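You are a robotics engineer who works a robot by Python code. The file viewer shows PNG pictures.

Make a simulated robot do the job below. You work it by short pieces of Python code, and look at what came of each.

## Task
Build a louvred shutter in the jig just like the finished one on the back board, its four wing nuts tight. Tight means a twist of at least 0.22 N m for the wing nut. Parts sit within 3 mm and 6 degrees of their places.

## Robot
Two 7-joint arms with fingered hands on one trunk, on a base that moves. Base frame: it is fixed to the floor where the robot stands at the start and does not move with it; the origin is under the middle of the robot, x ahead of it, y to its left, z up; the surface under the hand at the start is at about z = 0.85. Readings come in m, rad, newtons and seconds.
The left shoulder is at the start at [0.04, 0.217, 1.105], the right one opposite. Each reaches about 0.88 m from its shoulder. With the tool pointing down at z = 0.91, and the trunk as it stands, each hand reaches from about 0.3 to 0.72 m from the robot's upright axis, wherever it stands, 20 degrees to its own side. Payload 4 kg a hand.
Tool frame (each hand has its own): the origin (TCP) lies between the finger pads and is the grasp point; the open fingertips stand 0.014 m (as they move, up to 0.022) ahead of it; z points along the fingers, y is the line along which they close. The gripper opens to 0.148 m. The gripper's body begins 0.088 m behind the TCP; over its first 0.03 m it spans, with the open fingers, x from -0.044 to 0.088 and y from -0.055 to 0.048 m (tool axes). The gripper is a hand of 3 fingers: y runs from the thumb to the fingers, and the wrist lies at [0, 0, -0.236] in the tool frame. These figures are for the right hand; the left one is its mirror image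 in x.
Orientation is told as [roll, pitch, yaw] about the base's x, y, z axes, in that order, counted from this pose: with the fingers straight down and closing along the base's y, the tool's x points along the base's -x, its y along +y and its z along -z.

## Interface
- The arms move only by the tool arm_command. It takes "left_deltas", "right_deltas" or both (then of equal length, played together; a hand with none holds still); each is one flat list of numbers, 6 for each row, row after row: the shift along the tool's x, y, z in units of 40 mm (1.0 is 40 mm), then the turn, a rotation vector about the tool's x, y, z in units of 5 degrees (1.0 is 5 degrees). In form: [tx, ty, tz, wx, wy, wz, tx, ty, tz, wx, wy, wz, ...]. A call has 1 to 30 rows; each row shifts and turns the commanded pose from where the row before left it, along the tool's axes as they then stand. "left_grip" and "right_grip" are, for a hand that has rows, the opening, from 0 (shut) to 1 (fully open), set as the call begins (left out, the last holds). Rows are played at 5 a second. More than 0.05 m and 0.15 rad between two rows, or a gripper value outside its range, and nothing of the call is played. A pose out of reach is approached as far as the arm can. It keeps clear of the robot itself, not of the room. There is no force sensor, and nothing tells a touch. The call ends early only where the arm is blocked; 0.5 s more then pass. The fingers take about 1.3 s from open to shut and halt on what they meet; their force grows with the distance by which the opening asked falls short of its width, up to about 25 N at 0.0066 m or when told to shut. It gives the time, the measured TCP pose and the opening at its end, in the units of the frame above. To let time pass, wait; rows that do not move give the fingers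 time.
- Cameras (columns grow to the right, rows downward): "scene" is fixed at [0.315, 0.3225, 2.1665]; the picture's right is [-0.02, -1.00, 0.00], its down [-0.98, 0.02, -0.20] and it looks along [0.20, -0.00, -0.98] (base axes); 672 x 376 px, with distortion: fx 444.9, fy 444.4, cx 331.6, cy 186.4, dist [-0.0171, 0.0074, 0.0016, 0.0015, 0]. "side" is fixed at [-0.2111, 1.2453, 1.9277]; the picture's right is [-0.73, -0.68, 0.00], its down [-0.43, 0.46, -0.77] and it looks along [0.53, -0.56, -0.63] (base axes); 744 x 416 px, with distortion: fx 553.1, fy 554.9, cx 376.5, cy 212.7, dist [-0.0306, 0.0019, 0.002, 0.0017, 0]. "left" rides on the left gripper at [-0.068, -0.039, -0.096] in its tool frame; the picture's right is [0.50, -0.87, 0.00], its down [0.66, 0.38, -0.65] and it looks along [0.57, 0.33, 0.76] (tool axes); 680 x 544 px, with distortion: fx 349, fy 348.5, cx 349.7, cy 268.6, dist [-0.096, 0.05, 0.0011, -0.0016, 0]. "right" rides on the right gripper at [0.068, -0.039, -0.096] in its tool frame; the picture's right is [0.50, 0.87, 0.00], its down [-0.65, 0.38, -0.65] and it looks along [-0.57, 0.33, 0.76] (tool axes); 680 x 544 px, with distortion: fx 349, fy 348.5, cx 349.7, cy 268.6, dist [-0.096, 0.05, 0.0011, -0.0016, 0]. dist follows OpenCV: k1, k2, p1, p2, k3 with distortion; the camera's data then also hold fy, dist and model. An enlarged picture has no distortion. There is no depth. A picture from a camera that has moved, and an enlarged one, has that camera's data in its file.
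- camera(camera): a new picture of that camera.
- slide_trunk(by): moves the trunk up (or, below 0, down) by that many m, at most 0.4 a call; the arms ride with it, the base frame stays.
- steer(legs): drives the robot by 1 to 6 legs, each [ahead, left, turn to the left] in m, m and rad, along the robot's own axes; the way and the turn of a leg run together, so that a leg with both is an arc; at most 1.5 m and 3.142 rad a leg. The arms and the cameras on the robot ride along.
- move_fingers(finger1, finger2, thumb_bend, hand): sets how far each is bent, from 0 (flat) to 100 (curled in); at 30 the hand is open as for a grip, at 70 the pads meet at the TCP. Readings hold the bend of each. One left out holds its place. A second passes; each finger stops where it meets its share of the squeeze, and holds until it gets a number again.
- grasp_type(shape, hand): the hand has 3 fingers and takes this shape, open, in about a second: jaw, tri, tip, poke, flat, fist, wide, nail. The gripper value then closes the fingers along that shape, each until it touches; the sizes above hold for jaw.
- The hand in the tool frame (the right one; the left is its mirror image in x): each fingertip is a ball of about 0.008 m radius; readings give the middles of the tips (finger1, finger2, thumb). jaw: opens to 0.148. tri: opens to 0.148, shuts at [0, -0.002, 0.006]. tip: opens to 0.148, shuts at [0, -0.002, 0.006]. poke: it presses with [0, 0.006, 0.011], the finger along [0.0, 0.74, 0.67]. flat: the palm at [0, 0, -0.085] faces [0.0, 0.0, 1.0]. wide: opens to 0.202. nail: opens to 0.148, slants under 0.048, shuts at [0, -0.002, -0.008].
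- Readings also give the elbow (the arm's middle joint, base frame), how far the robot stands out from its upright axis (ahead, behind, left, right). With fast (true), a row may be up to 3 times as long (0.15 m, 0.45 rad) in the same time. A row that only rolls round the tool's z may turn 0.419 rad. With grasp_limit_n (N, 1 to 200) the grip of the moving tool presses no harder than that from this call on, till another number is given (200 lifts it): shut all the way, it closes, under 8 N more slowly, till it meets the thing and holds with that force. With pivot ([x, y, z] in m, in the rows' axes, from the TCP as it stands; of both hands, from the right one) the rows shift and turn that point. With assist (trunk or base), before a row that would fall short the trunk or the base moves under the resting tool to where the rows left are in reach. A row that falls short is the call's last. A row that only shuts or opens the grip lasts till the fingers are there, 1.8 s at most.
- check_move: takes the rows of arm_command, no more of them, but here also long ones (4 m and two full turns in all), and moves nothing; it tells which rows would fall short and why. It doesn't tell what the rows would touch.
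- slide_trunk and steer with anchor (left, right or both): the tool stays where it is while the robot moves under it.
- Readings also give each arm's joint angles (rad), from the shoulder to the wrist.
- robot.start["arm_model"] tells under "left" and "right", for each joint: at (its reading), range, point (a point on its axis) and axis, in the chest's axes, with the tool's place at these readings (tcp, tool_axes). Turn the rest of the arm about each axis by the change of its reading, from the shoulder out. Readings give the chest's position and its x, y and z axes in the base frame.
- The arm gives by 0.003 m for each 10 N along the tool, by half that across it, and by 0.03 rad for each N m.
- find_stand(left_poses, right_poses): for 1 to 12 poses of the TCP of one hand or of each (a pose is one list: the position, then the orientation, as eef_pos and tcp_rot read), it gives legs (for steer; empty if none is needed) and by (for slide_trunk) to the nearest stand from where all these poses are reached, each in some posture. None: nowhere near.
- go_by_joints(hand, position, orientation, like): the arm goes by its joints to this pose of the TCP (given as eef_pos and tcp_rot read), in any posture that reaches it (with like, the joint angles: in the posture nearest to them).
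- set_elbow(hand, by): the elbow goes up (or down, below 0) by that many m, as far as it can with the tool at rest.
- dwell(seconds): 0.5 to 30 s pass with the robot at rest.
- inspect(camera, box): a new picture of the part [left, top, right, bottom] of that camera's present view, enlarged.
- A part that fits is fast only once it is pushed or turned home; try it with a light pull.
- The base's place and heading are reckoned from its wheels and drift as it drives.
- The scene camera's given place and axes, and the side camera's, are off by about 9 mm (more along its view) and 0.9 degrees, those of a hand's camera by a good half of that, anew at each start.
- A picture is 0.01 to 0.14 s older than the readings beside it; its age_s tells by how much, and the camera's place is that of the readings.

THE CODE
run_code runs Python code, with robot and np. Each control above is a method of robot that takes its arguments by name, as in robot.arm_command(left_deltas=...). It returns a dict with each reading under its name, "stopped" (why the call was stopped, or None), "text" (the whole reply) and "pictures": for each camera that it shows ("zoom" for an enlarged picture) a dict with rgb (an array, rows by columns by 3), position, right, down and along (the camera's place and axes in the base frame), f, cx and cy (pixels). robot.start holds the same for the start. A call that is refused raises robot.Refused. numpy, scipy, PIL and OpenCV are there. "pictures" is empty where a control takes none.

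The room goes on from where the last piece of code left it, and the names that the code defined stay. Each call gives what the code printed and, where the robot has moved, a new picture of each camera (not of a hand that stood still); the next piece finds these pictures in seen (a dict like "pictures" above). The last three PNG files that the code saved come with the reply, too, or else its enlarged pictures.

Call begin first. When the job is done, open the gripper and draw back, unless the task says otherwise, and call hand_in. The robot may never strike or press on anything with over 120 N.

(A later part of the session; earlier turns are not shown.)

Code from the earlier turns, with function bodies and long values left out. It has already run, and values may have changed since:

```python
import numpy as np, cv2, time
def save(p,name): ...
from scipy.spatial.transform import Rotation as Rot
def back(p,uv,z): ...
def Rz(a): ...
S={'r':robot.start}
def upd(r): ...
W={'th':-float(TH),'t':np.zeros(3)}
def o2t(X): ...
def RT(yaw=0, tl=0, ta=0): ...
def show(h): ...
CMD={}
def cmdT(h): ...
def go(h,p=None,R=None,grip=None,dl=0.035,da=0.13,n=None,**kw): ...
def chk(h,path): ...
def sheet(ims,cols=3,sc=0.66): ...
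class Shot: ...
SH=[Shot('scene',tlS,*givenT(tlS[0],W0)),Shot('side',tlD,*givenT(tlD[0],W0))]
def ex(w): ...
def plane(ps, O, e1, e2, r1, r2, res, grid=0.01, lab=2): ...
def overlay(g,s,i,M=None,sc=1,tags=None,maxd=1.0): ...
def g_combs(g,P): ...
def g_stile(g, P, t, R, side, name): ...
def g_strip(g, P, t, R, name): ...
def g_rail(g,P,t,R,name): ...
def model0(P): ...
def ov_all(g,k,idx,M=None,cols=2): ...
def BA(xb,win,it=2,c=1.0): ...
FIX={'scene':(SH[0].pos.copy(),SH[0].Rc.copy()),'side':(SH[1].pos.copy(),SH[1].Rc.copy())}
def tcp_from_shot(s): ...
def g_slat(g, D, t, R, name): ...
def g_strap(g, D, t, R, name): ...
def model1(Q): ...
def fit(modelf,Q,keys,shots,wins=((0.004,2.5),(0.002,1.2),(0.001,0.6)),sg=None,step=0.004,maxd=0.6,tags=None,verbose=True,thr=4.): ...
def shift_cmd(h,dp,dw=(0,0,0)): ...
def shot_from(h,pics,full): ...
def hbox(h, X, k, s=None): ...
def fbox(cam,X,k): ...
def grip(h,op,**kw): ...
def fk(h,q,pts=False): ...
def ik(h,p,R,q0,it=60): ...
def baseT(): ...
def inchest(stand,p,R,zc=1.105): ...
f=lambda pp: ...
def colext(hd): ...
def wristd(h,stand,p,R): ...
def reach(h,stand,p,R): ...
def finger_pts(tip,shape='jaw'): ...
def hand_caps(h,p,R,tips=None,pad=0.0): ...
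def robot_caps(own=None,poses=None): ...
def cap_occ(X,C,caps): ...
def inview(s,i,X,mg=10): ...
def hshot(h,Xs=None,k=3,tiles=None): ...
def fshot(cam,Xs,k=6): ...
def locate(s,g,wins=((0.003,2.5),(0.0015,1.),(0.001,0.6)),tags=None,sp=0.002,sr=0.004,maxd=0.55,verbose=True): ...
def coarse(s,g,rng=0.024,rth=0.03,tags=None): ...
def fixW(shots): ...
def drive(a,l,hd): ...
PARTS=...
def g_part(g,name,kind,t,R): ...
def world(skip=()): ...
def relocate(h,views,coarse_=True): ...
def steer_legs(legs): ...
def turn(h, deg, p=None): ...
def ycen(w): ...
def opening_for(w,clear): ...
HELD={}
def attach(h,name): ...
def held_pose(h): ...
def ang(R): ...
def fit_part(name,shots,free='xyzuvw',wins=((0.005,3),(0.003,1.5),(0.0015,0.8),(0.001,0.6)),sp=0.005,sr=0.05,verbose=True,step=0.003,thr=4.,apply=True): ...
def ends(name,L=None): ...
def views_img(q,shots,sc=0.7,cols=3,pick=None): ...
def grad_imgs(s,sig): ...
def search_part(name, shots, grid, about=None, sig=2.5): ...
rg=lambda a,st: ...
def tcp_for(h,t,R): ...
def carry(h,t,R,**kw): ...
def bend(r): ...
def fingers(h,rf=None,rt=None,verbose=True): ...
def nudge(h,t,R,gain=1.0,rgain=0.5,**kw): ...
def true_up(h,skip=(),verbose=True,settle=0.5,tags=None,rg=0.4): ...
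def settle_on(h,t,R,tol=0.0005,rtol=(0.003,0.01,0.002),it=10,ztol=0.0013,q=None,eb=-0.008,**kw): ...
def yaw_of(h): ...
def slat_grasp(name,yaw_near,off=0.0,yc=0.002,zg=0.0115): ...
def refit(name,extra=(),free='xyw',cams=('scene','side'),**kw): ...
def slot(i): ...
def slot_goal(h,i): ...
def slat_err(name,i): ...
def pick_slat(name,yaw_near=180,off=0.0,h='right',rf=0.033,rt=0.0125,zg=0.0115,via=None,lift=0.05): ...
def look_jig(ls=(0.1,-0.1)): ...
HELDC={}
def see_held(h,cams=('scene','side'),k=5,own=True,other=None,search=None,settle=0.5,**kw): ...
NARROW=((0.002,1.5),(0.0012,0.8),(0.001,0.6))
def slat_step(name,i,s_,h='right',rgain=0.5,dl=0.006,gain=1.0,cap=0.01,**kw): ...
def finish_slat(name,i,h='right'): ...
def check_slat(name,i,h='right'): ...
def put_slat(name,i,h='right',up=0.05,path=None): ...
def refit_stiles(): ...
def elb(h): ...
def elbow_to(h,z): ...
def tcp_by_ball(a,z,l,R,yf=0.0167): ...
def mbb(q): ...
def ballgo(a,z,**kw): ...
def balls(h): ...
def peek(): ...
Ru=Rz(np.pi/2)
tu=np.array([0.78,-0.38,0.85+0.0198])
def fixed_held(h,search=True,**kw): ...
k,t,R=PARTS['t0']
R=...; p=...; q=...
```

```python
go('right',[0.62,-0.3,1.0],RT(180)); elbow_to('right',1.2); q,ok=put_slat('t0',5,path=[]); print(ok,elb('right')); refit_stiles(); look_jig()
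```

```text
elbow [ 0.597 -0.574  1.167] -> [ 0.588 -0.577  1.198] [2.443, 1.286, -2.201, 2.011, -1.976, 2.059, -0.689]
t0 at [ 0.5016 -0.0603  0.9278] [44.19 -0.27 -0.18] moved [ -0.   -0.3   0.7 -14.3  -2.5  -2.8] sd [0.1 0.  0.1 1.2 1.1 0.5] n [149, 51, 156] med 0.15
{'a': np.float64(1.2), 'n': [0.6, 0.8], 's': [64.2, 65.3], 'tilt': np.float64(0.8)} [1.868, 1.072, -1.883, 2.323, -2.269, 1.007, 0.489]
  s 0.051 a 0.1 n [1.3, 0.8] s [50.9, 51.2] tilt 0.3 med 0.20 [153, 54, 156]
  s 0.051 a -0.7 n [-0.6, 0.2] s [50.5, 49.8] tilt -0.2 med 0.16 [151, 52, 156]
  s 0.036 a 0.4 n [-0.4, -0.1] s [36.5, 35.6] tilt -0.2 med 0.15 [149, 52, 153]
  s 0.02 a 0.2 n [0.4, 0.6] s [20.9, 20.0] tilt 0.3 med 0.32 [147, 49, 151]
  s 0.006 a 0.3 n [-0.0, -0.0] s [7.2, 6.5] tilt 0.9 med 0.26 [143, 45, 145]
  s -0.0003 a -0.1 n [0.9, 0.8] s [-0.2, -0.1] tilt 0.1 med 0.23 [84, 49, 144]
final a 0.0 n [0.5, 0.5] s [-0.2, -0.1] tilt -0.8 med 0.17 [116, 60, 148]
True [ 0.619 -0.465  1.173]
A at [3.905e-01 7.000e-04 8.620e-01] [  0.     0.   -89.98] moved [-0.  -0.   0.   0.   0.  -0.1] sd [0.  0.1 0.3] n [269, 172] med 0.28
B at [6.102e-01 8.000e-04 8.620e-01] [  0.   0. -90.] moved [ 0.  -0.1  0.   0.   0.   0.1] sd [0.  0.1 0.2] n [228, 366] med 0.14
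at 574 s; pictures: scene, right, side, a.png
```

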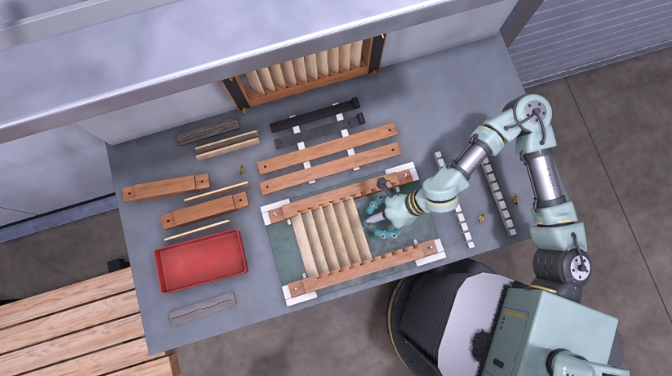

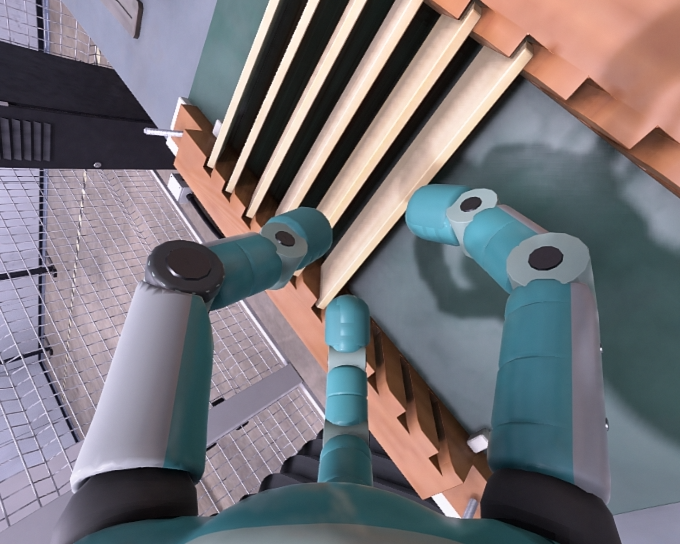

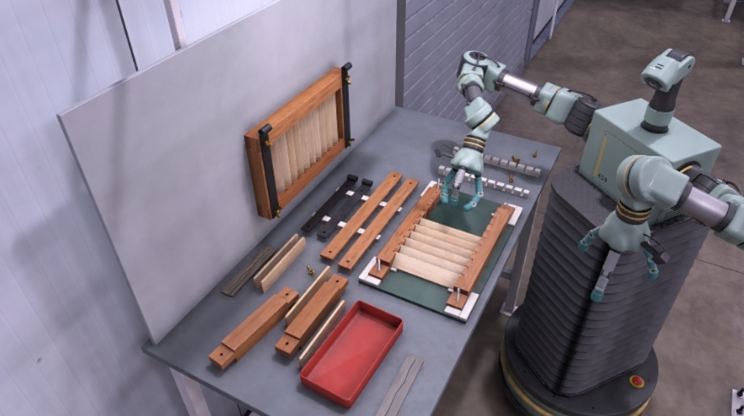

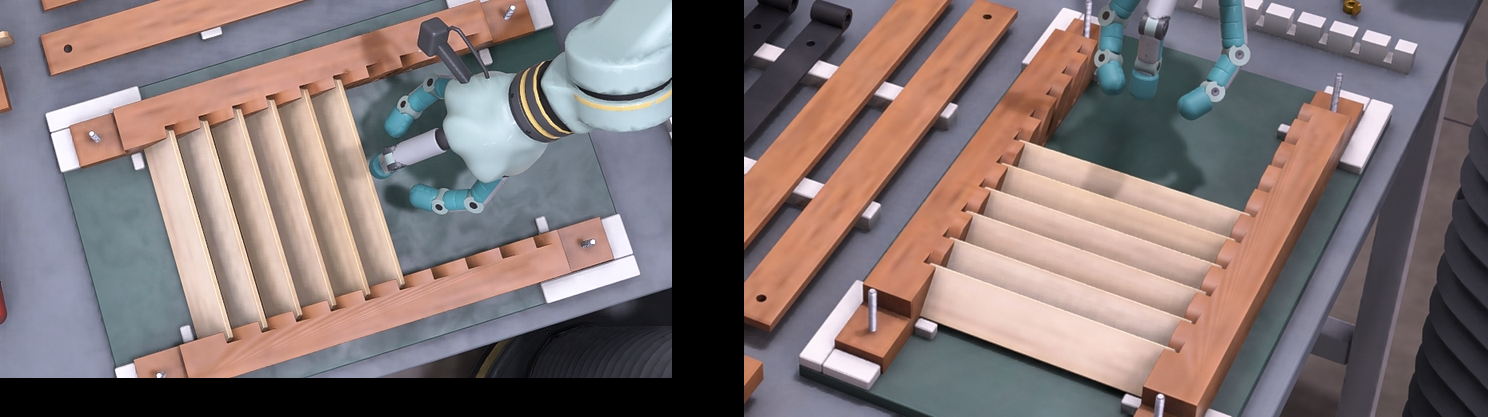

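```python
grip('right',0.06); go('right',[0.56,-0.25,1.03],RT(180)); elbow_to('right',1.22)
sd_=Shot('side',[robot.start['pictures']['side']],*FIX['side']); print('leg',back(sd_.pic(0),[[510,312]],0.0))
def travel(a,l,hd,a_way=0.015):
    b,h0=baseT(); legs=[]; cur=(b[0],b[1],h0)
    for tgt in[(a_way,b[1],np.radians(hd)),(a_way,l,np.radians(hd))]+([(a,l,np.radians(hd))] if a is not None else []):
        dth=tgt[2]-cur[2]; d=Rz(-cur[2])[:2,:2]@(np.array(tgt[:2])-cur[:2])
        if abs(dth)>1e-4: d=np.linalg.solve(np.array([[np.sin(dth),-(1-np.cos(dth))],[1-np.cos(dth),np.sin(dth)]])/dth,d)
        if np.linalg.norm(d)>0.004 or abs(dth)>0.01: legs.append([float(d[0]),float(d[1]),float(dth)])
        cur=tgt
    return steer_legs(legs)
travel(None,0.22,62); show('right'); show('left'); print(elb('left'),elb('right'))
```

```text
elbow [ 0.59  -0.529  1.242] -> [ 0.59  -0.529  1.242] [2.452, 1.093, -2.129, 2.054, -1.777, 1.979, -0.452]
leg [[ 0.37252564 -0.60482003  0.        ]]
base [0.019 0.209] 61.7
right [0.4969 0.3799 1.0293] [ 1.7000e-01 -2.3000e-01 -1.7045e+02] q [2.454, 1.093, -2.131, 2.056, -1.778, 1.981, -0.449] op 0.0602
left [-0.0429  0.7165  1.102 ] [ 1.100e-01 -1.100e-01 -1.787e+02] q [2.278, 0.93, -1.773, 1.815, -1.916, 2.304, 0.581] op 0.1478
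[-0.304  0.643  1.253] [0.571 0.111 1.239]
at 581 s; pictures: scene, right, left, side
```

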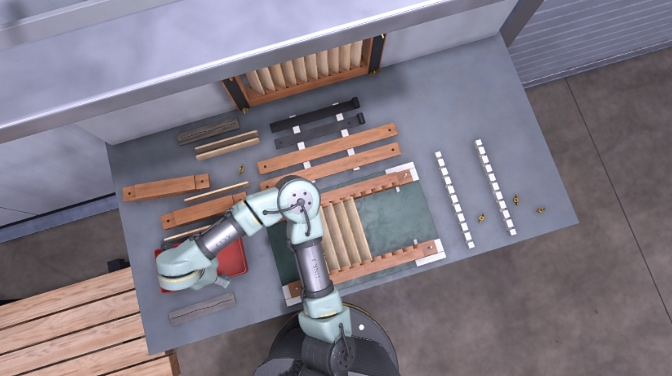

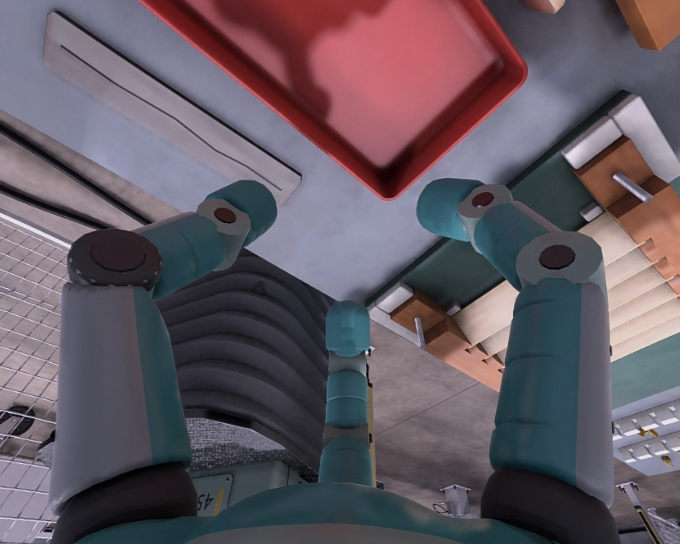

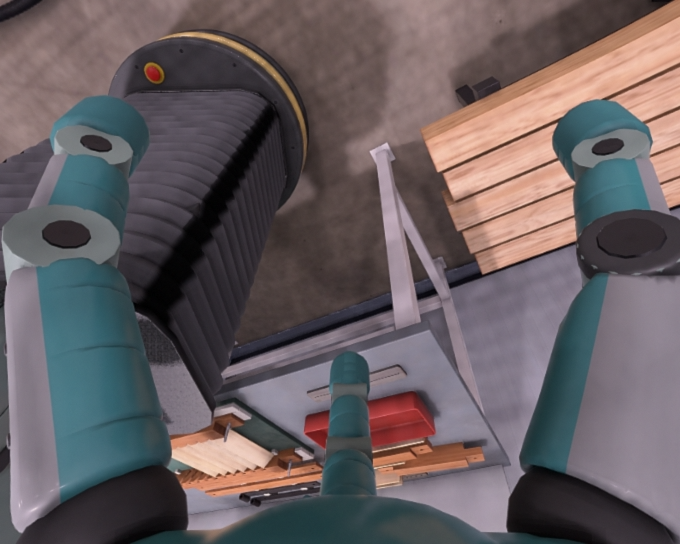

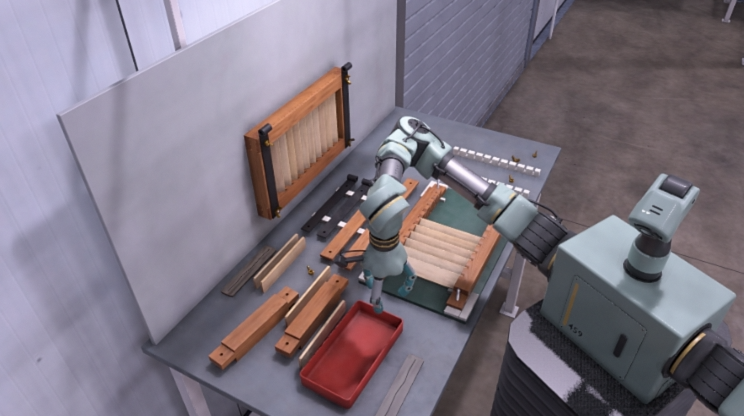

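```python
def relocate(h,views,coarse_=True,rng=0.03):
    ss=[]; es=[]; skip=(HELD[h][0],) if h in HELD else ()
    for k,(p,R) in enumerate(views):
        if p is not None: go(h,p,R)
        upd(robot.dwell(seconds=0.5)); g=world(skip); s=hshot(h)
        if k==0 and coarse_: coarse(s,g,rng,0.036 if rng>0.02 else 0.018)
        locate(s,g,sp=0.004 if k==0 else 0.002,sr=0.008 if k==0 else 0.003); s.cmd=CMD[h]; ss.append(s); fixW(ss)
    for s in ss:
        p,R=tcp_from_shot(s); es.append(np.r_[p-o2t(s.cmd[0]),Rot.from_matrix(R@(Rz(W['th'])@s.cmd[1]).T).as_rotvec()])
    e=np.mean(es,0); print(' true-cmd',np.round(np.array(es)*1000,1).tolist())
    Rb=Rz(-W['th']); p,R=CMD[h]; CMD[h]=(p+Rb@e[:3],ex(Rb@e[3:])@R); b,hd=baseT(); print('base',np.round(b,3),round(np.degrees(hd),1))
    return ss
ss=relocate('right',[([0.63,0.27,1.04],RT(220))])
if ss[0].q[2]>0.8:
    drive(0.075,0.22,62); ss=relocate('right',[([0.65,0.27,1.03],RT(220)),([0.66,0.36,1.02],RT(150)),([0.68,0.33,1.02],RT(280))],rng=0.012)
ps=[SH[0].all(),SH[1].all(),ss[1].all(),ss[2].all()]
save(sheet([plane(p_,[0,0,0.882],[0,-1,0],[1,0,0],(-0.52,-0.28),(0.58,0.68),0.0004) for p_ in ps],2,1),'a.png')
```

```text
coarse [ 1.0309e+01 -6.0000e-03 -2.0000e-03 -4.0000e-03]
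locate right n 1138 med 0.12 inl 0.95 shift [ 1.3 -1.8 -0.9  0.9  0.  -4.6] sd [0.2 0.2 0.3 1.  0.5 0.3]
W -0.2865 [ 0.0119 -0.1526  0.0002] dz -0.0009
 true-cmd [[-0.1, -0.6, 0.3, -0.1, 1.7, -1.9]]
base [0.022 0.211] 61.8
base [0.079 0.219] 61.9
coarse [10.29  0.    0.    0.  ]
locate right n 1044 med 0.13 inl 0.94 shift [-0.3  0.9  0.2  0.5  0.7 -0.6] sd [0.2 0.2 0.2 0.9 0.5 0.3]
W -0.2871 [ 0.0112 -0.1514  0.0002] dz 0.0002
locate right n 1010 med 0.11 inl 0.98 shift [ 1.1  0.  -0.3 -0.5 -0.1  3.1] sd [0.2 0.3 0.2 0.8 0.8 0.3]
W -0.2856 [ 0.0126 -0.1524  0.0002] dz -0.0001
locate right n 1566 med 0.09 inl 0.97 shift [-0.2  0.4  0.5  0.1  0.2 -0.9] sd [0.2 0.3 0.2 0.9 0.6 0.5]
W -0.2858 [ 0.0124 -0.1521  0.0002] dz 0.0001
 true-cmd [[-2.0, 0.7, -0.3, -0.2, 1.6, 1.7], [-1.1, -1.1, 1.1, 0.7, 0.5, 2.9], [-2.4, -1.2, 0.7, -2.1, 4.7, -2.8]]
base [0.079 0.22 ] 61.9
at 596 s; pictures: scene, right, left, side, a.png
```

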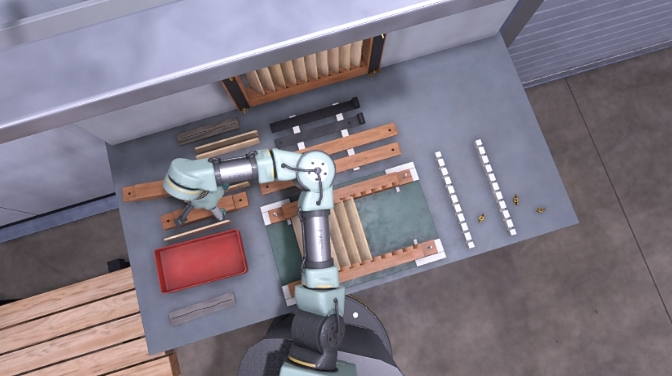

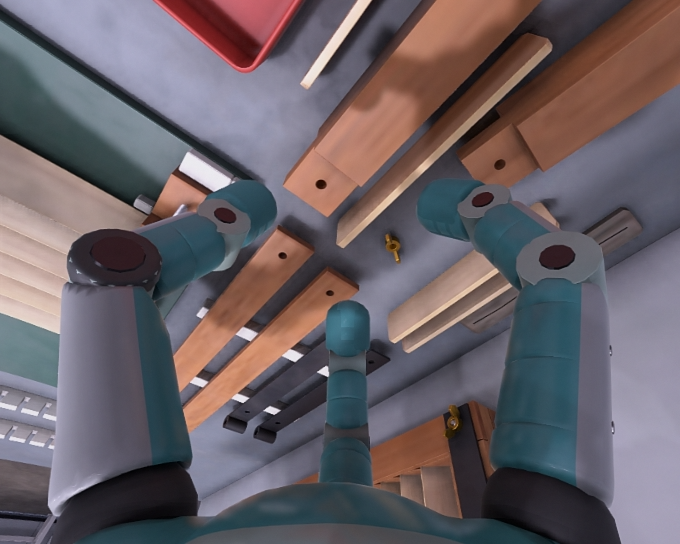

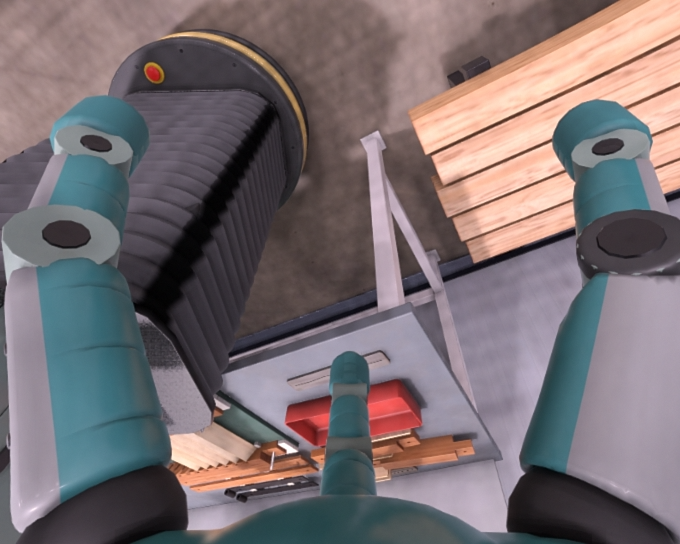

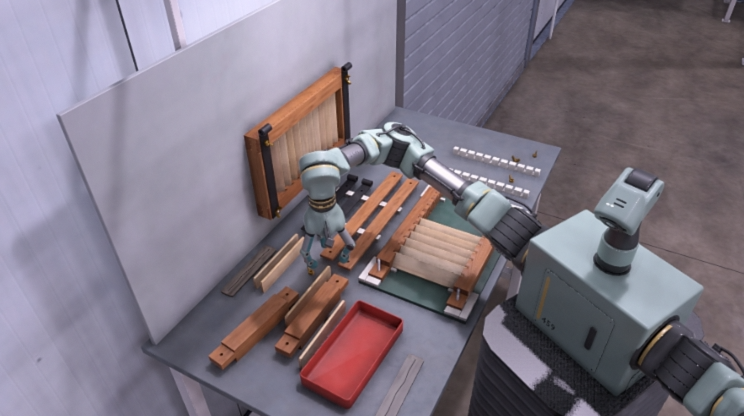

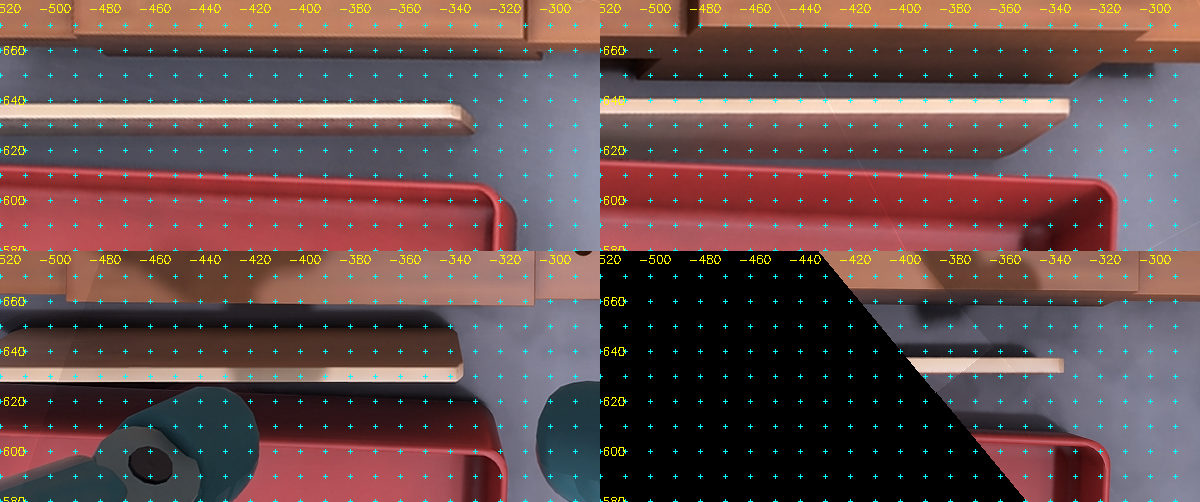

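```python
def tight_pose(name,yaw,tl,d_f=0.0093,depth=0.006,off=0.0,yf=0.015):
    k,t,R=PARTS[name]; y=np.degrees(np.arctan2(R[1,0],R[0,0])); y+=180*np.round((yaw-y)/180); R_up=RT(y); Rg=ex(np.array([0,np.radians(tl),0]))@R_up
    ball=t+R_up[:,1]*(0.003+d_f)+[0,0,0.0198-depth]+np.array([0,off,0])
    return ball-Rg[:,1]*yf-Rg[:,2]*0.006,Rg
def ball_report(h,s,name):
    p,R=tcp_from_shot(s); k,t,Rp=PARTS[name]; B=p+np.array(S['r'][h+'_fingertips'])@R.T; print('balls in',name,np.round((B-t)@Rp*1000,1).tolist())
name='t7'; s=hshot('right'); locate(s,world(('t7','t6')),verbose=False); refit('t7',[s],wins=NARROW); refit('t6',[s],wins=NARROW)
pg,Rg=tight_pose(name,270,-12,off=0.008); fingers('right',0.029,0.011)
print(chk('right',[(pg+[-0.02,0,0.1],Rg),(pg,Rg)]))
go('right',pg+[-0.02,0,0.1],Rg); go('right',pg+[0,0,0.04],Rg,dl=0.02); s=true_up('right'); go('right',pg+[0,0,0.018],Rg,dl=0.008); s=true_up('right'); ball_report('right',s,name); show('right'); print(elb('right'))
g=world(); save(sheet([overlay(g,s,i) for i in(0,1,4)]+[fshot('side',[pg+[0,0,0.03]],4).pics[0]['rgb']],2,1),'a.png')
```

```text
t7 at [0.8509 0.2875 0.8698] [ 0.    0.   90.09] moved [-0.3  0.4  0.   0.   0.   0.2] sd [0.  0.2 0.8] n [97, 183, 119] med 0.20
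t6 at [0.8756 0.2846 0.8698] [ 0.   0.  89.8] moved [-0.2  0.3  0.   0.   0.  -0.3] sd [0.  0.2 0.7] n [178, 153, 85] med 0.10
tips [[26.6, 14.8, 5.9], [-27.1, 14.7, 5.4], [0.4, -12.2, 6.2]] [58.0, 58.0, 68.0]
every row is in reach
right fingertips at the last pose, as now bent (base frame): [[0.683, 0.695, 0.883], [0.698, 0.644, 0.883], [0.665, 0.663, 0.877]]
true-cmd [ 0.  -0.7 -0.   3.   2.5  0.9] n 654 med 0.19 inl 0.91
true-cmd [ 0.1  0.  -0.9  2.3  3.6  0.6] n 543 med 0.13 inl 0.82
balls in t7 [[34.6, -12.2, 30.9], [-19.1, -12.0, 31.3], [8.5, 12.4, 25.8]]
right [0.8499 0.2967 0.9026] [ 11.97   0.17 -89.89] q [2.147, 1.386, -2.175, 1.422, -2.187, 1.74, -2.581] op 0.0226
[0.642 0.063 1.139]
at 602 s; pictures: scene, right, side, a.png
```

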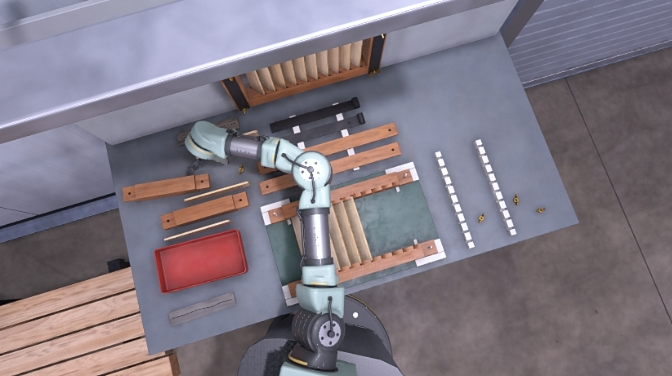

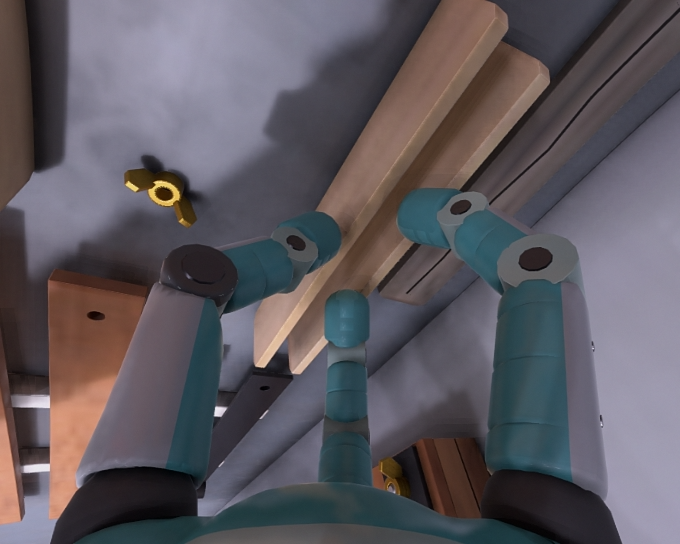

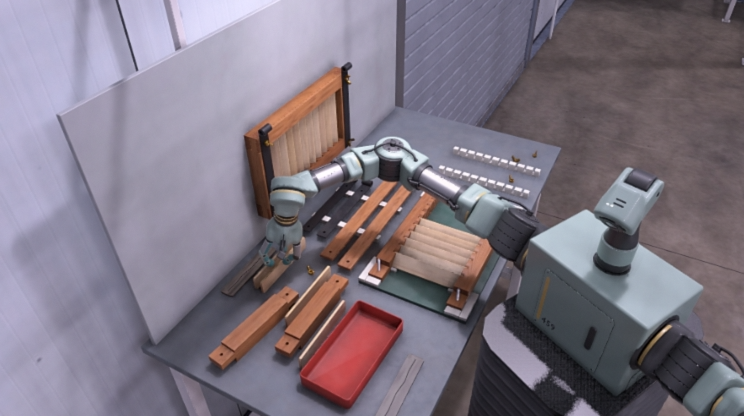

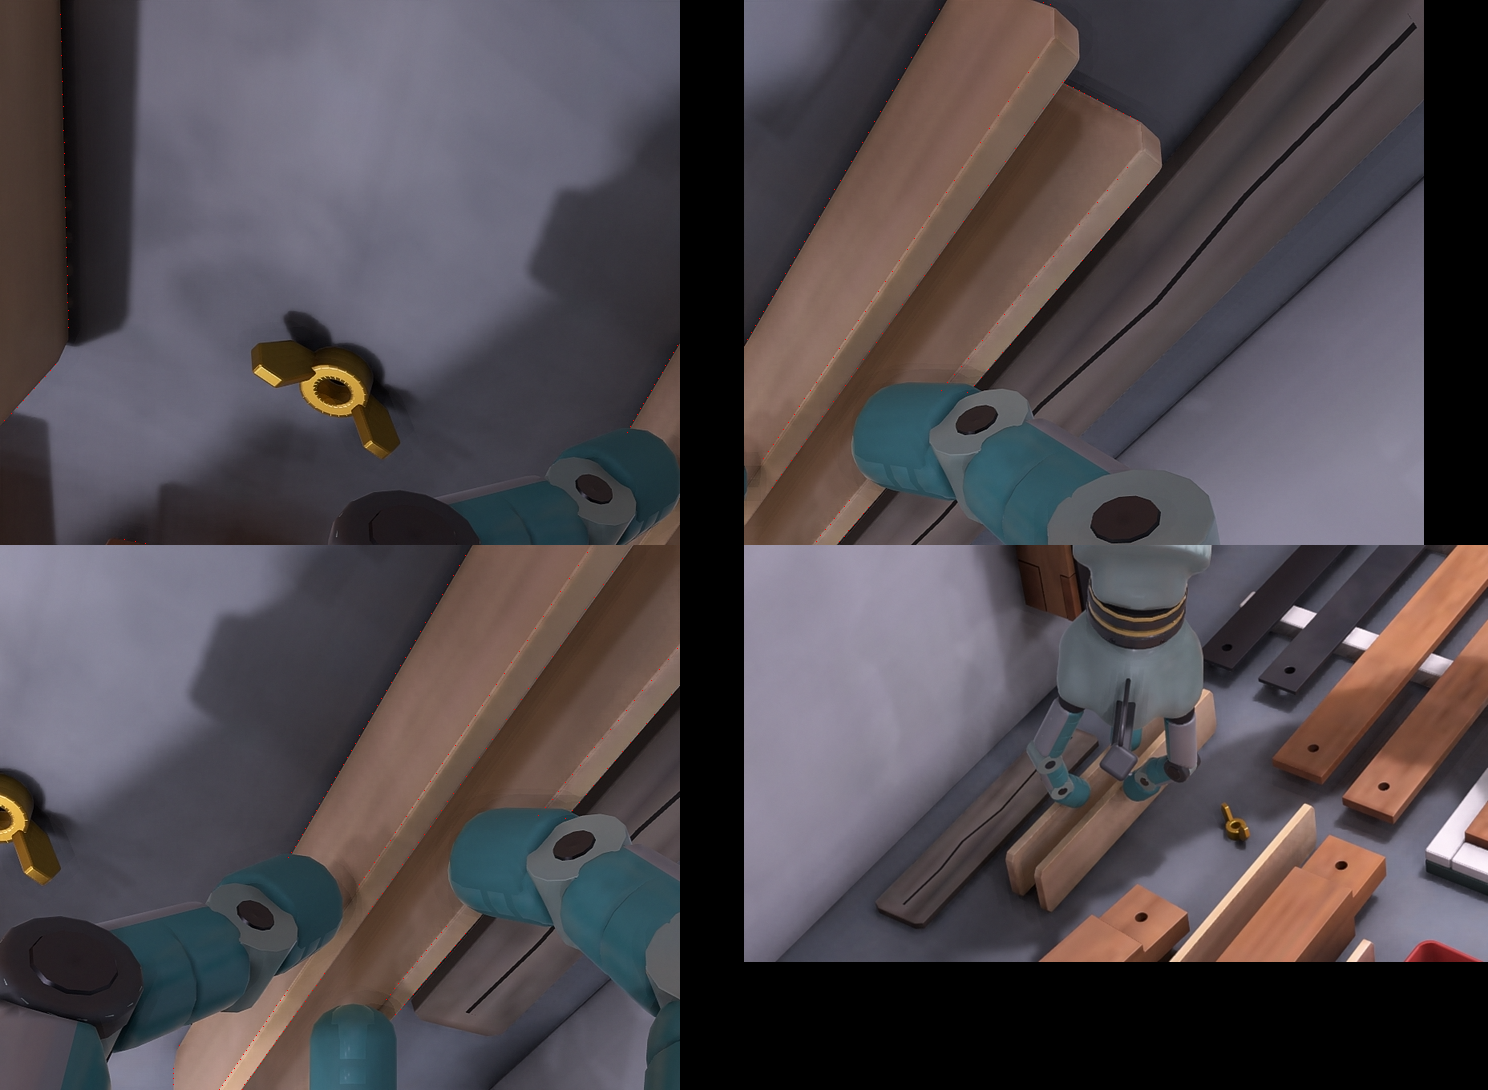

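```python
fingers('right',None,0.0135)
go('right',pg+[0,0,0.008],Rg,dl=0.003); s=true_up('right'); ball_report('right',s,name)
go('right',pg,Rg,dl=0.002); s=true_up('right'); ball_report('right',s,name)
for n in('t7','t6'): refit(n,[s],free='xyvw',wins=NARROW,apply=False,sr=0.1)
g=world(); save(sheet([overlay(g,s,i) for i in(1,4)]+[fshot('side',[pg],6).pics[0]['rgb']],2,1),'a.png')
```

```text
tips [[26.6, 14.8, 5.9], [-27.1, 14.7, 5.4], [-0.3, -15.2, 5.2]] [58.0, 58.0, 66.0]
true-cmd [ 0.1 -1.1  0.2 -0.7 -3.2  0.4] n 520 med 0.14 inl 0.82
balls in t7 [[33.5, -12.2, 22.1], [-20.2, -12.0, 22.6], [6.6, 17.3, 16.5]]
true-cmd [-0.8  0.3  0.5 -1.1 -2.6  0.5] n 506 med 0.20 inl 0.80
balls in t7 [[34.9, -11.2, 14.3], [-18.8, -11.1, 14.9], [7.9, 18.2, 8.7]]
t7 at [0.851  0.2874 0.8698] [-0.45  0.   90.08] moved [ 0.1 -0.1  0.   0.  -7.9 -0.1] sd [0.  0.1 1.3 0.4] n [0, 82, 173] med 0.17
t6 at [0.8759 0.2846 0.8698] [-0.98 -0.   89.85] moved [  0.3   0.1   0.    0.  -17.1   0.8] sd [0.1 0.1 6.6 0.7] n [2, 49, 79] med 0.17
at 606 s; pictures: scene, right, side, a.png
```

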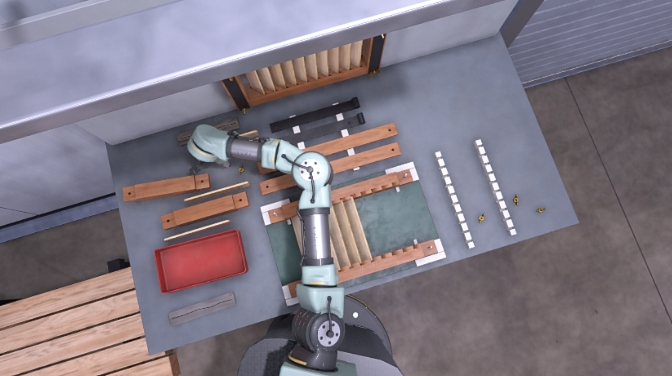

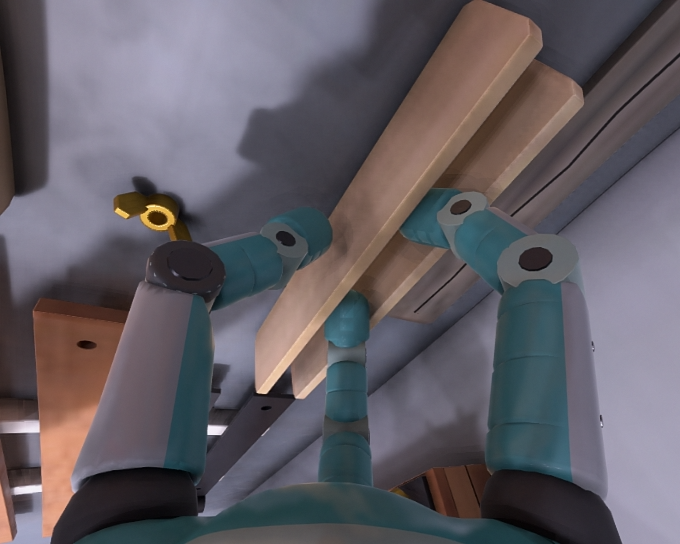

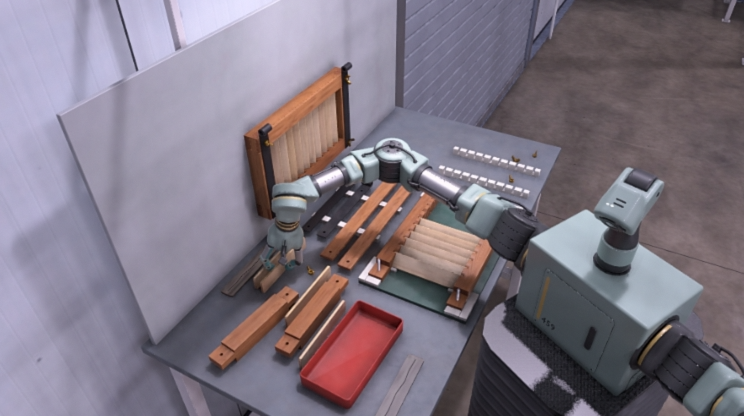

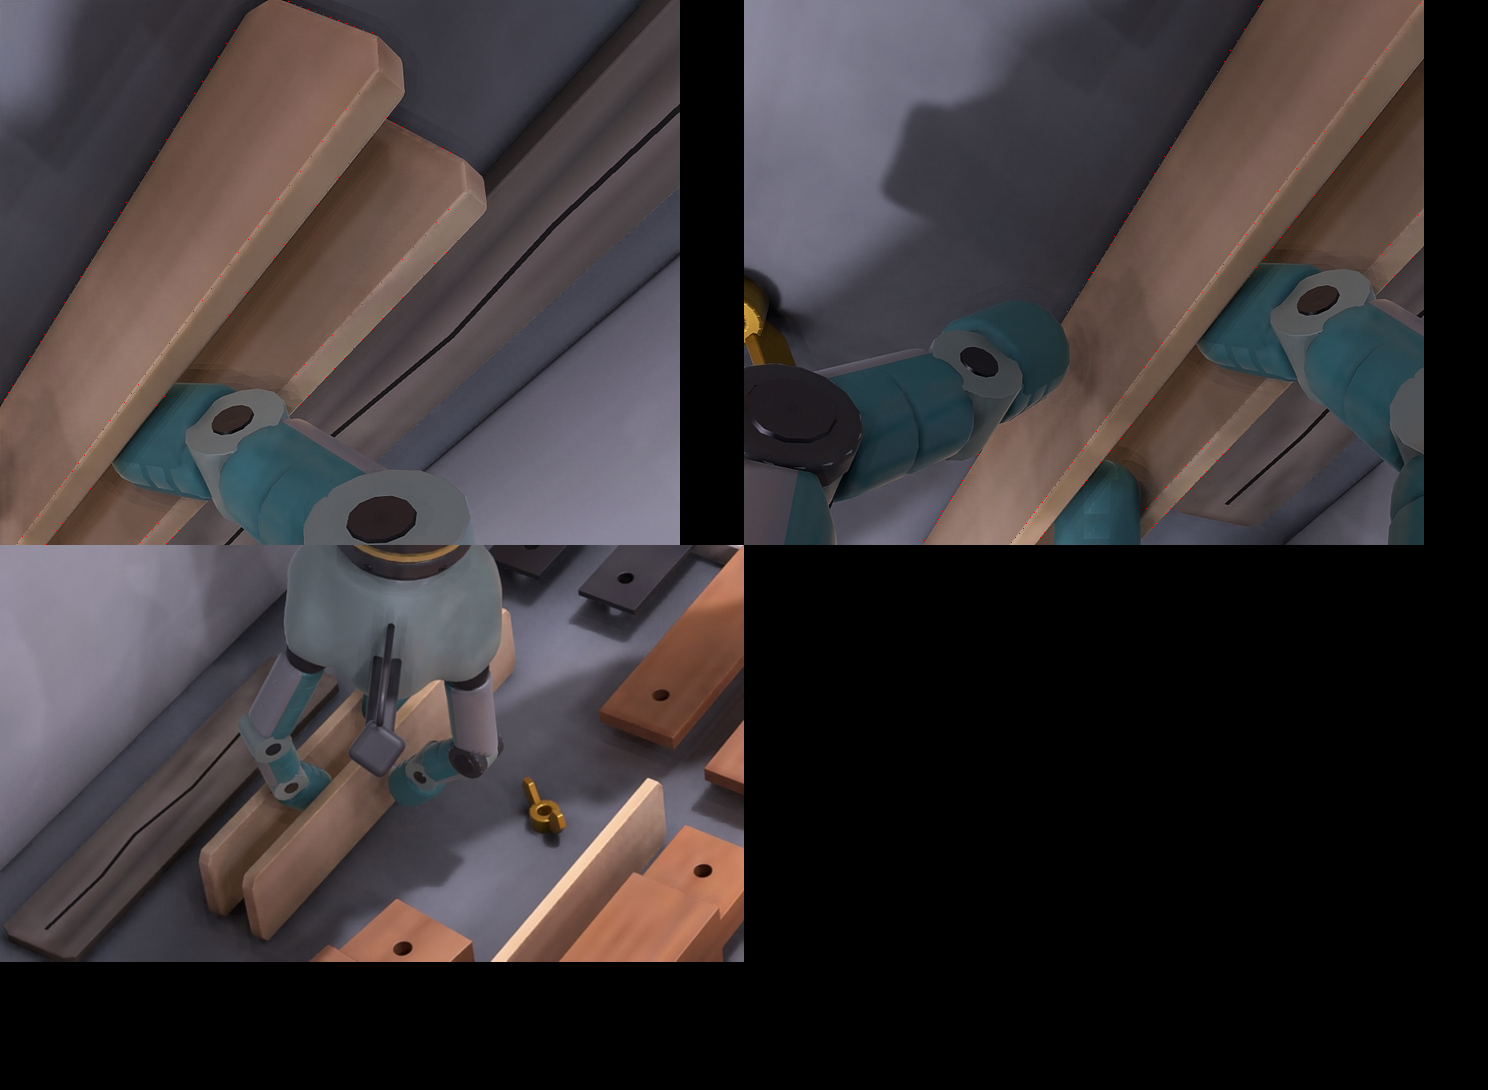

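```python
def close_lift(name,h='right',away=(0,0,0),rt0=0.009):
    fingers(h,None,rt0,verbose=False); fingers(h,0.0225,0.004); upd(robot.dwell(seconds=0.7))
    k,t,Rp=PARTS[name]; p,R=cmdT(h); x=(R.T@(t-p))[0]; away=np.array(away)
    go(h,p+[0,0,0.012]+away*0.15,dl=0.004); go(h,p+[0,0,0.06]+away,dl=0.012)
    p,R=cmdT(h); Rr=R.T@Rp; Ri=np.diag([np.sign(Rr[0,0]),-np.sign(Rr[0,0]),-1.])
    HELD[h]=(name,np.array([x,0.003,0.0175]),Ri); HELDC[h]=None; upd(robot.dwell(seconds=0.5))
    s=hshot(h); locate(s,world((name,)),wins=NARROW,sp=0.0008,sr=0.0012,verbose=False); pt,Rt=tcp_from_shot(s)
    PARTS[name]=(k,pt+Rt@HELD[h][1],Rt@Ri); sh=[fshot(c,ends(name),5) for c in('scene','side')]+[s]
    along='u' if abs(Rp[0,0])>0.7 else 'v'; across='y' if along=='u' else 'x'
    search_part(name,sh,{across:rg(0.003,0.001),'z':np.arange(-0.008,0.0041,0.001),along:rg(0.21,0.03)},about=pt+Rt@[0,0.003,0.006],sig=2)
    q=fit_part(name,sh,sr=0.04,sp=0.002,wins=((0.003,2),)+NARROW); attach(h,name); HELDC[h]=(name,s.Rc.T@(q['t']-s.pos),s.Rc.T@q['R']); q['shots']=sh
    print('in hand',np.round(Rt.T@(q['t']-pt)*1000,1),ang(Rt.T@q['R'])); return q
go('right',pg-[0,0,0.001],Rg,dl=0.002)
q=close_lift('t7',away=(-0.015,0,0)); refit('t6',[q['shots'][2]],wins=NARROW)
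save(views_img(q,q['shots'],1,2,[0,2,5,8]),'a.png')
```

```text
tips [[19.1, 12.0, 6.4], [-18.0, 12.0, 5.7], [-0.1, -4.8, 6.2]] [62.0, 62.0, 70.0]
search 14.3 [  0.   0.   2.   0. -30.   0.]
t7 at [0.8384 0.2882 0.9322] [-10.75   1.64  89.  ] moved [ -1.8   0.1   1.1 -27.2  58.7 -21.2] sd [0.4 0.1 0.6 5.2 2.5 3.9] n [0, 63, 149] med 0.29
in hand [-7.9  2.2 14.1] [-178.36   -1.8     0.8 ]
t6 at [0.8756 0.2847 0.8698] [ 0.    0.   89.83] moved [0.1 0.1 0.  0.  0.  0.4] sd [0.1 0.2 1.4] n [0, 81, 41] med 0.20
at 613 s; pictures: scene, right, side, a.png
```

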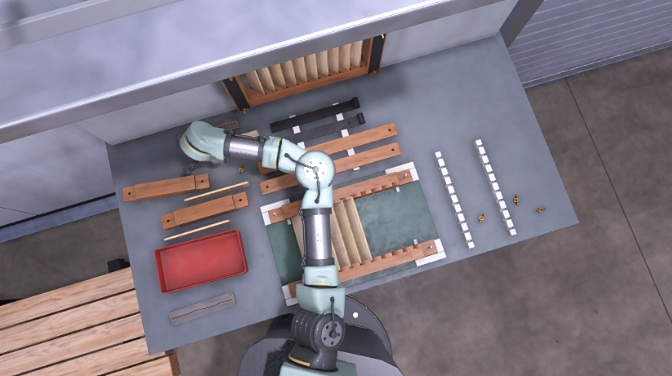

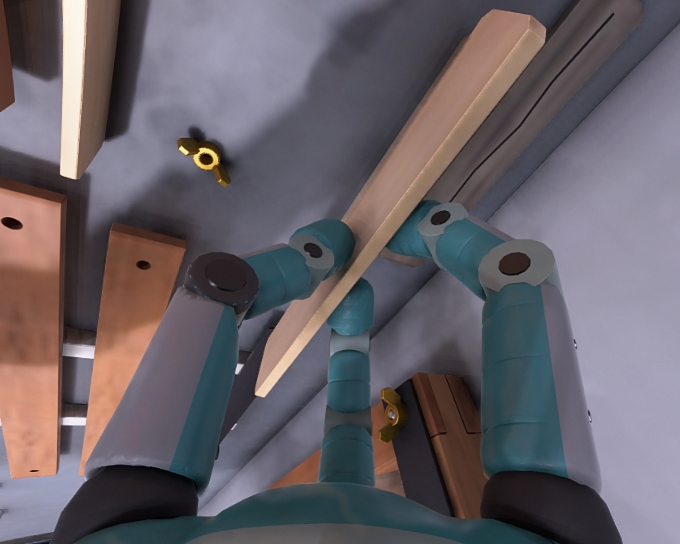

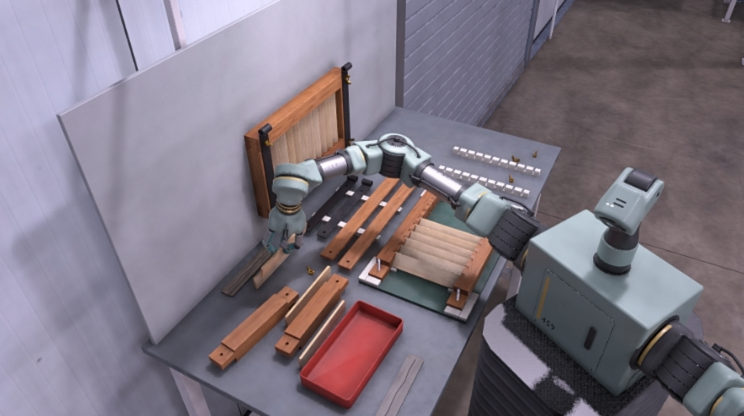

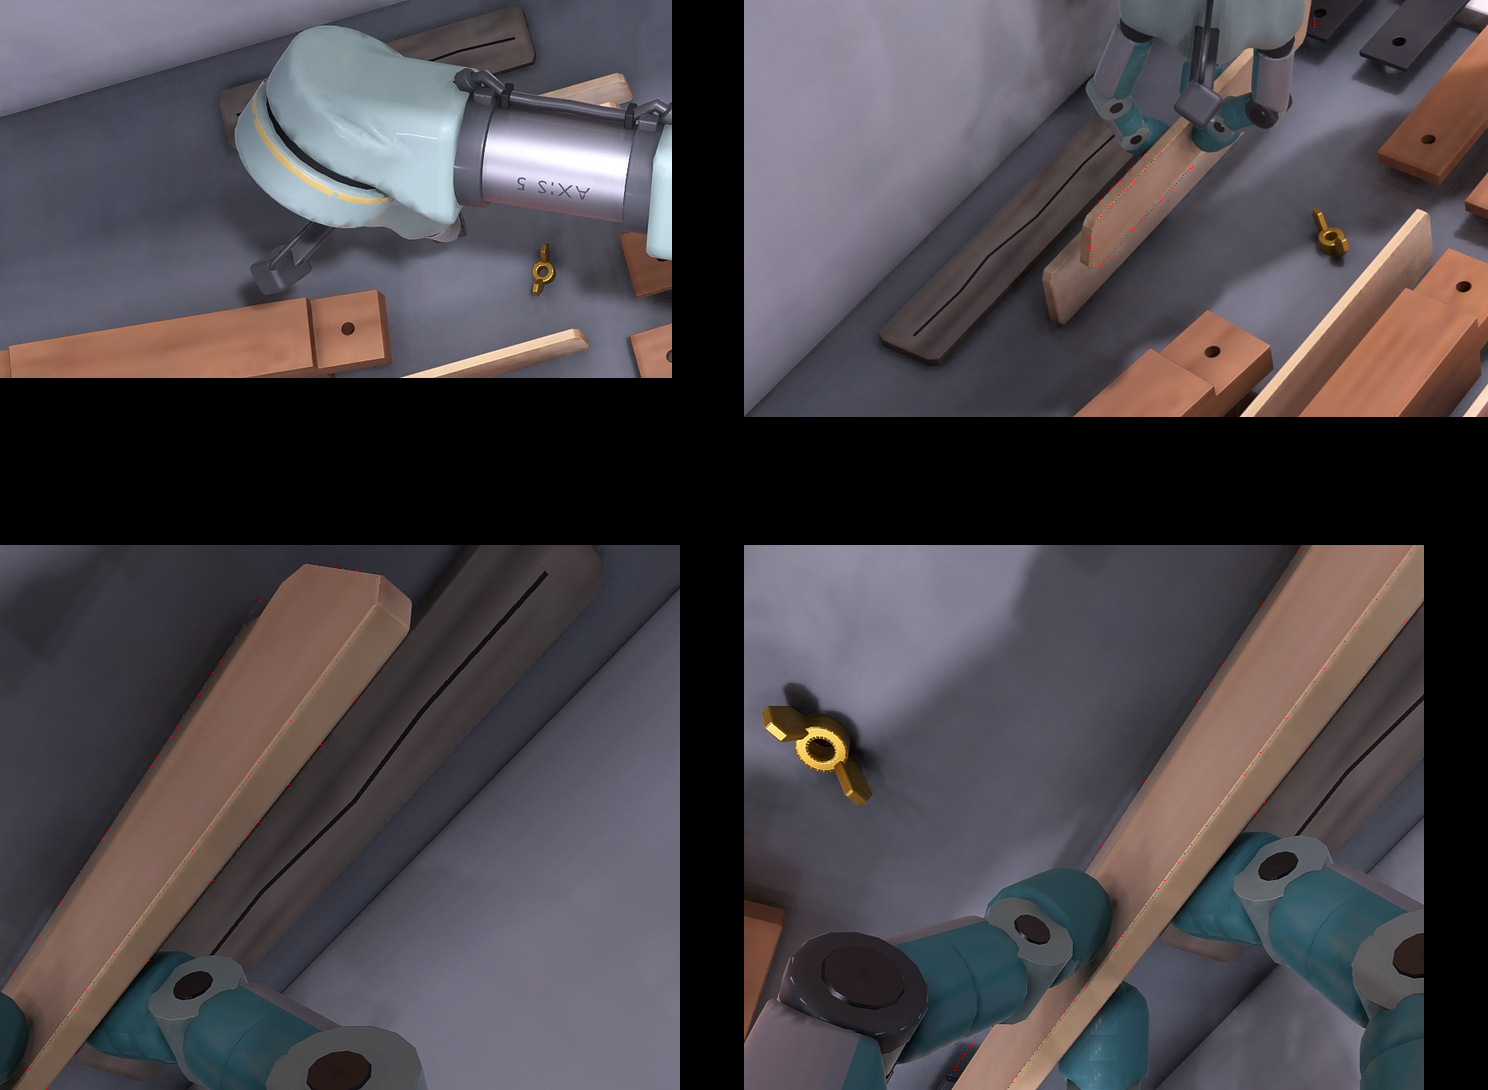

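```python
def refit_in_hand(h,name):
    # fresh fit of a held slat, seen against a plain background
    upd(robot.dwell(seconds=0.5)); s=hshot(h); locate(s,world((name,)),wins=NARROW,sp=0.0008,sr=0.0012,verbose=False); pt,Rt=tcp_from_shot(s)
    k=PARTS[name][0]; PARTS[name]=(k,s.pos+s.Rc@HELDC[h][1],s.Rc@HELDC[h][2]); sh=[fshot(c,ends(name),5) for c in('scene','side')]+[s]
    search_part(name,sh,{'y':rg(0.002,0.001),'z':rg(0.004,0.001),'u':rg(0.09,0.03),'v':rg(0.03,0.015),'w':rg(0.02,0.02)},about=pt+Rt@[0,0.003,0.006],sig=2)
    q=fit_part(name,sh,sr=0.04,sp=0.002,wins=((0.003,2),)+NARROW); attach(h,name); HELDC[h]=(name,s.Rc.T@(q['t']-s.pos),s.Rc.T@q['R']); q['shots']=sh
    print('in hand',np.round(Rt.T@(q['t']-pt)*1000,1),ang(Rt.T@q['R'])); return q
def to_insert_stand():
    p,R=cmdT('right'); go('right',p+[-0.02,0,0.05]); go('right',[0.64,0.33,1.03],RT(200)); elbow_to('right',1.2)
    travel(0.03,-0.45,62)
    ss=relocate('right',[([0.6,-0.22,1.0],RT(180)),([0.6,-0.3,0.98],RT(180))]); return ss
ss=to_insert_stand(); q=refit_in_hand('right','t7')
save(views_img(q,q['shots'],1,2,[0,2,5,8]),'a.png')
```

```text
elbow [0.64  0.069 1.174] -> [0.64  0.069 1.174] [2.297, 1.34, -1.878, 1.922, -2.21, 2.424, -1.162]
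base [ 0.018 -0.447] 62.0
coarse [ 1.0625e+01 -0.0000e+00 -4.0000e-03  4.0000e-03]
locate right n 539 med 0.13 inl 0.92 shift [ 0.   1.2 -0.8 -0.4 -0.6  4.5] sd [0.1 0.1 0.2 0.4 0.6 0.3]
W -0.2813 [ 0.0163 -0.1579  0.0002] dz -0.0008
locate right n 467 med 0.16 inl 0.84 shift [ 1.2 -1.6  0.8 -0.  -0.3  1.5] sd [0.1 0.2 0.2 0.5 0.7 0.3]
W -0.2806 [ 0.0168 -0.1592  0.0002] dz 0.0
 true-cmd [[0.1, 2.4, -1.5, 2.6, -2.7, 4.1], [-0.8, 0.7, 0.1, 2.5, -1.8, -0.9]]
base [ 0.024 -0.454] 62.3
search 17.7 [  0.  -1.  -1. -60. -30.  20.]
t7 at [ 0.5921 -0.3041  0.9639] [-2.21 -0.25  0.19] moved [-0.1 -0.2 -0.8 -9.6 -3.9 -2. ] sd [0.2 0.  0.1 1.2 1.6 0.8] n [74, 172, 127] med 0.13
in hand [-7.8  4.1 16.2] [ 1.7766e+02  1.5000e-01 -1.9000e-01]
at 626 s; pictures: scene, right, left, side, a.png
```

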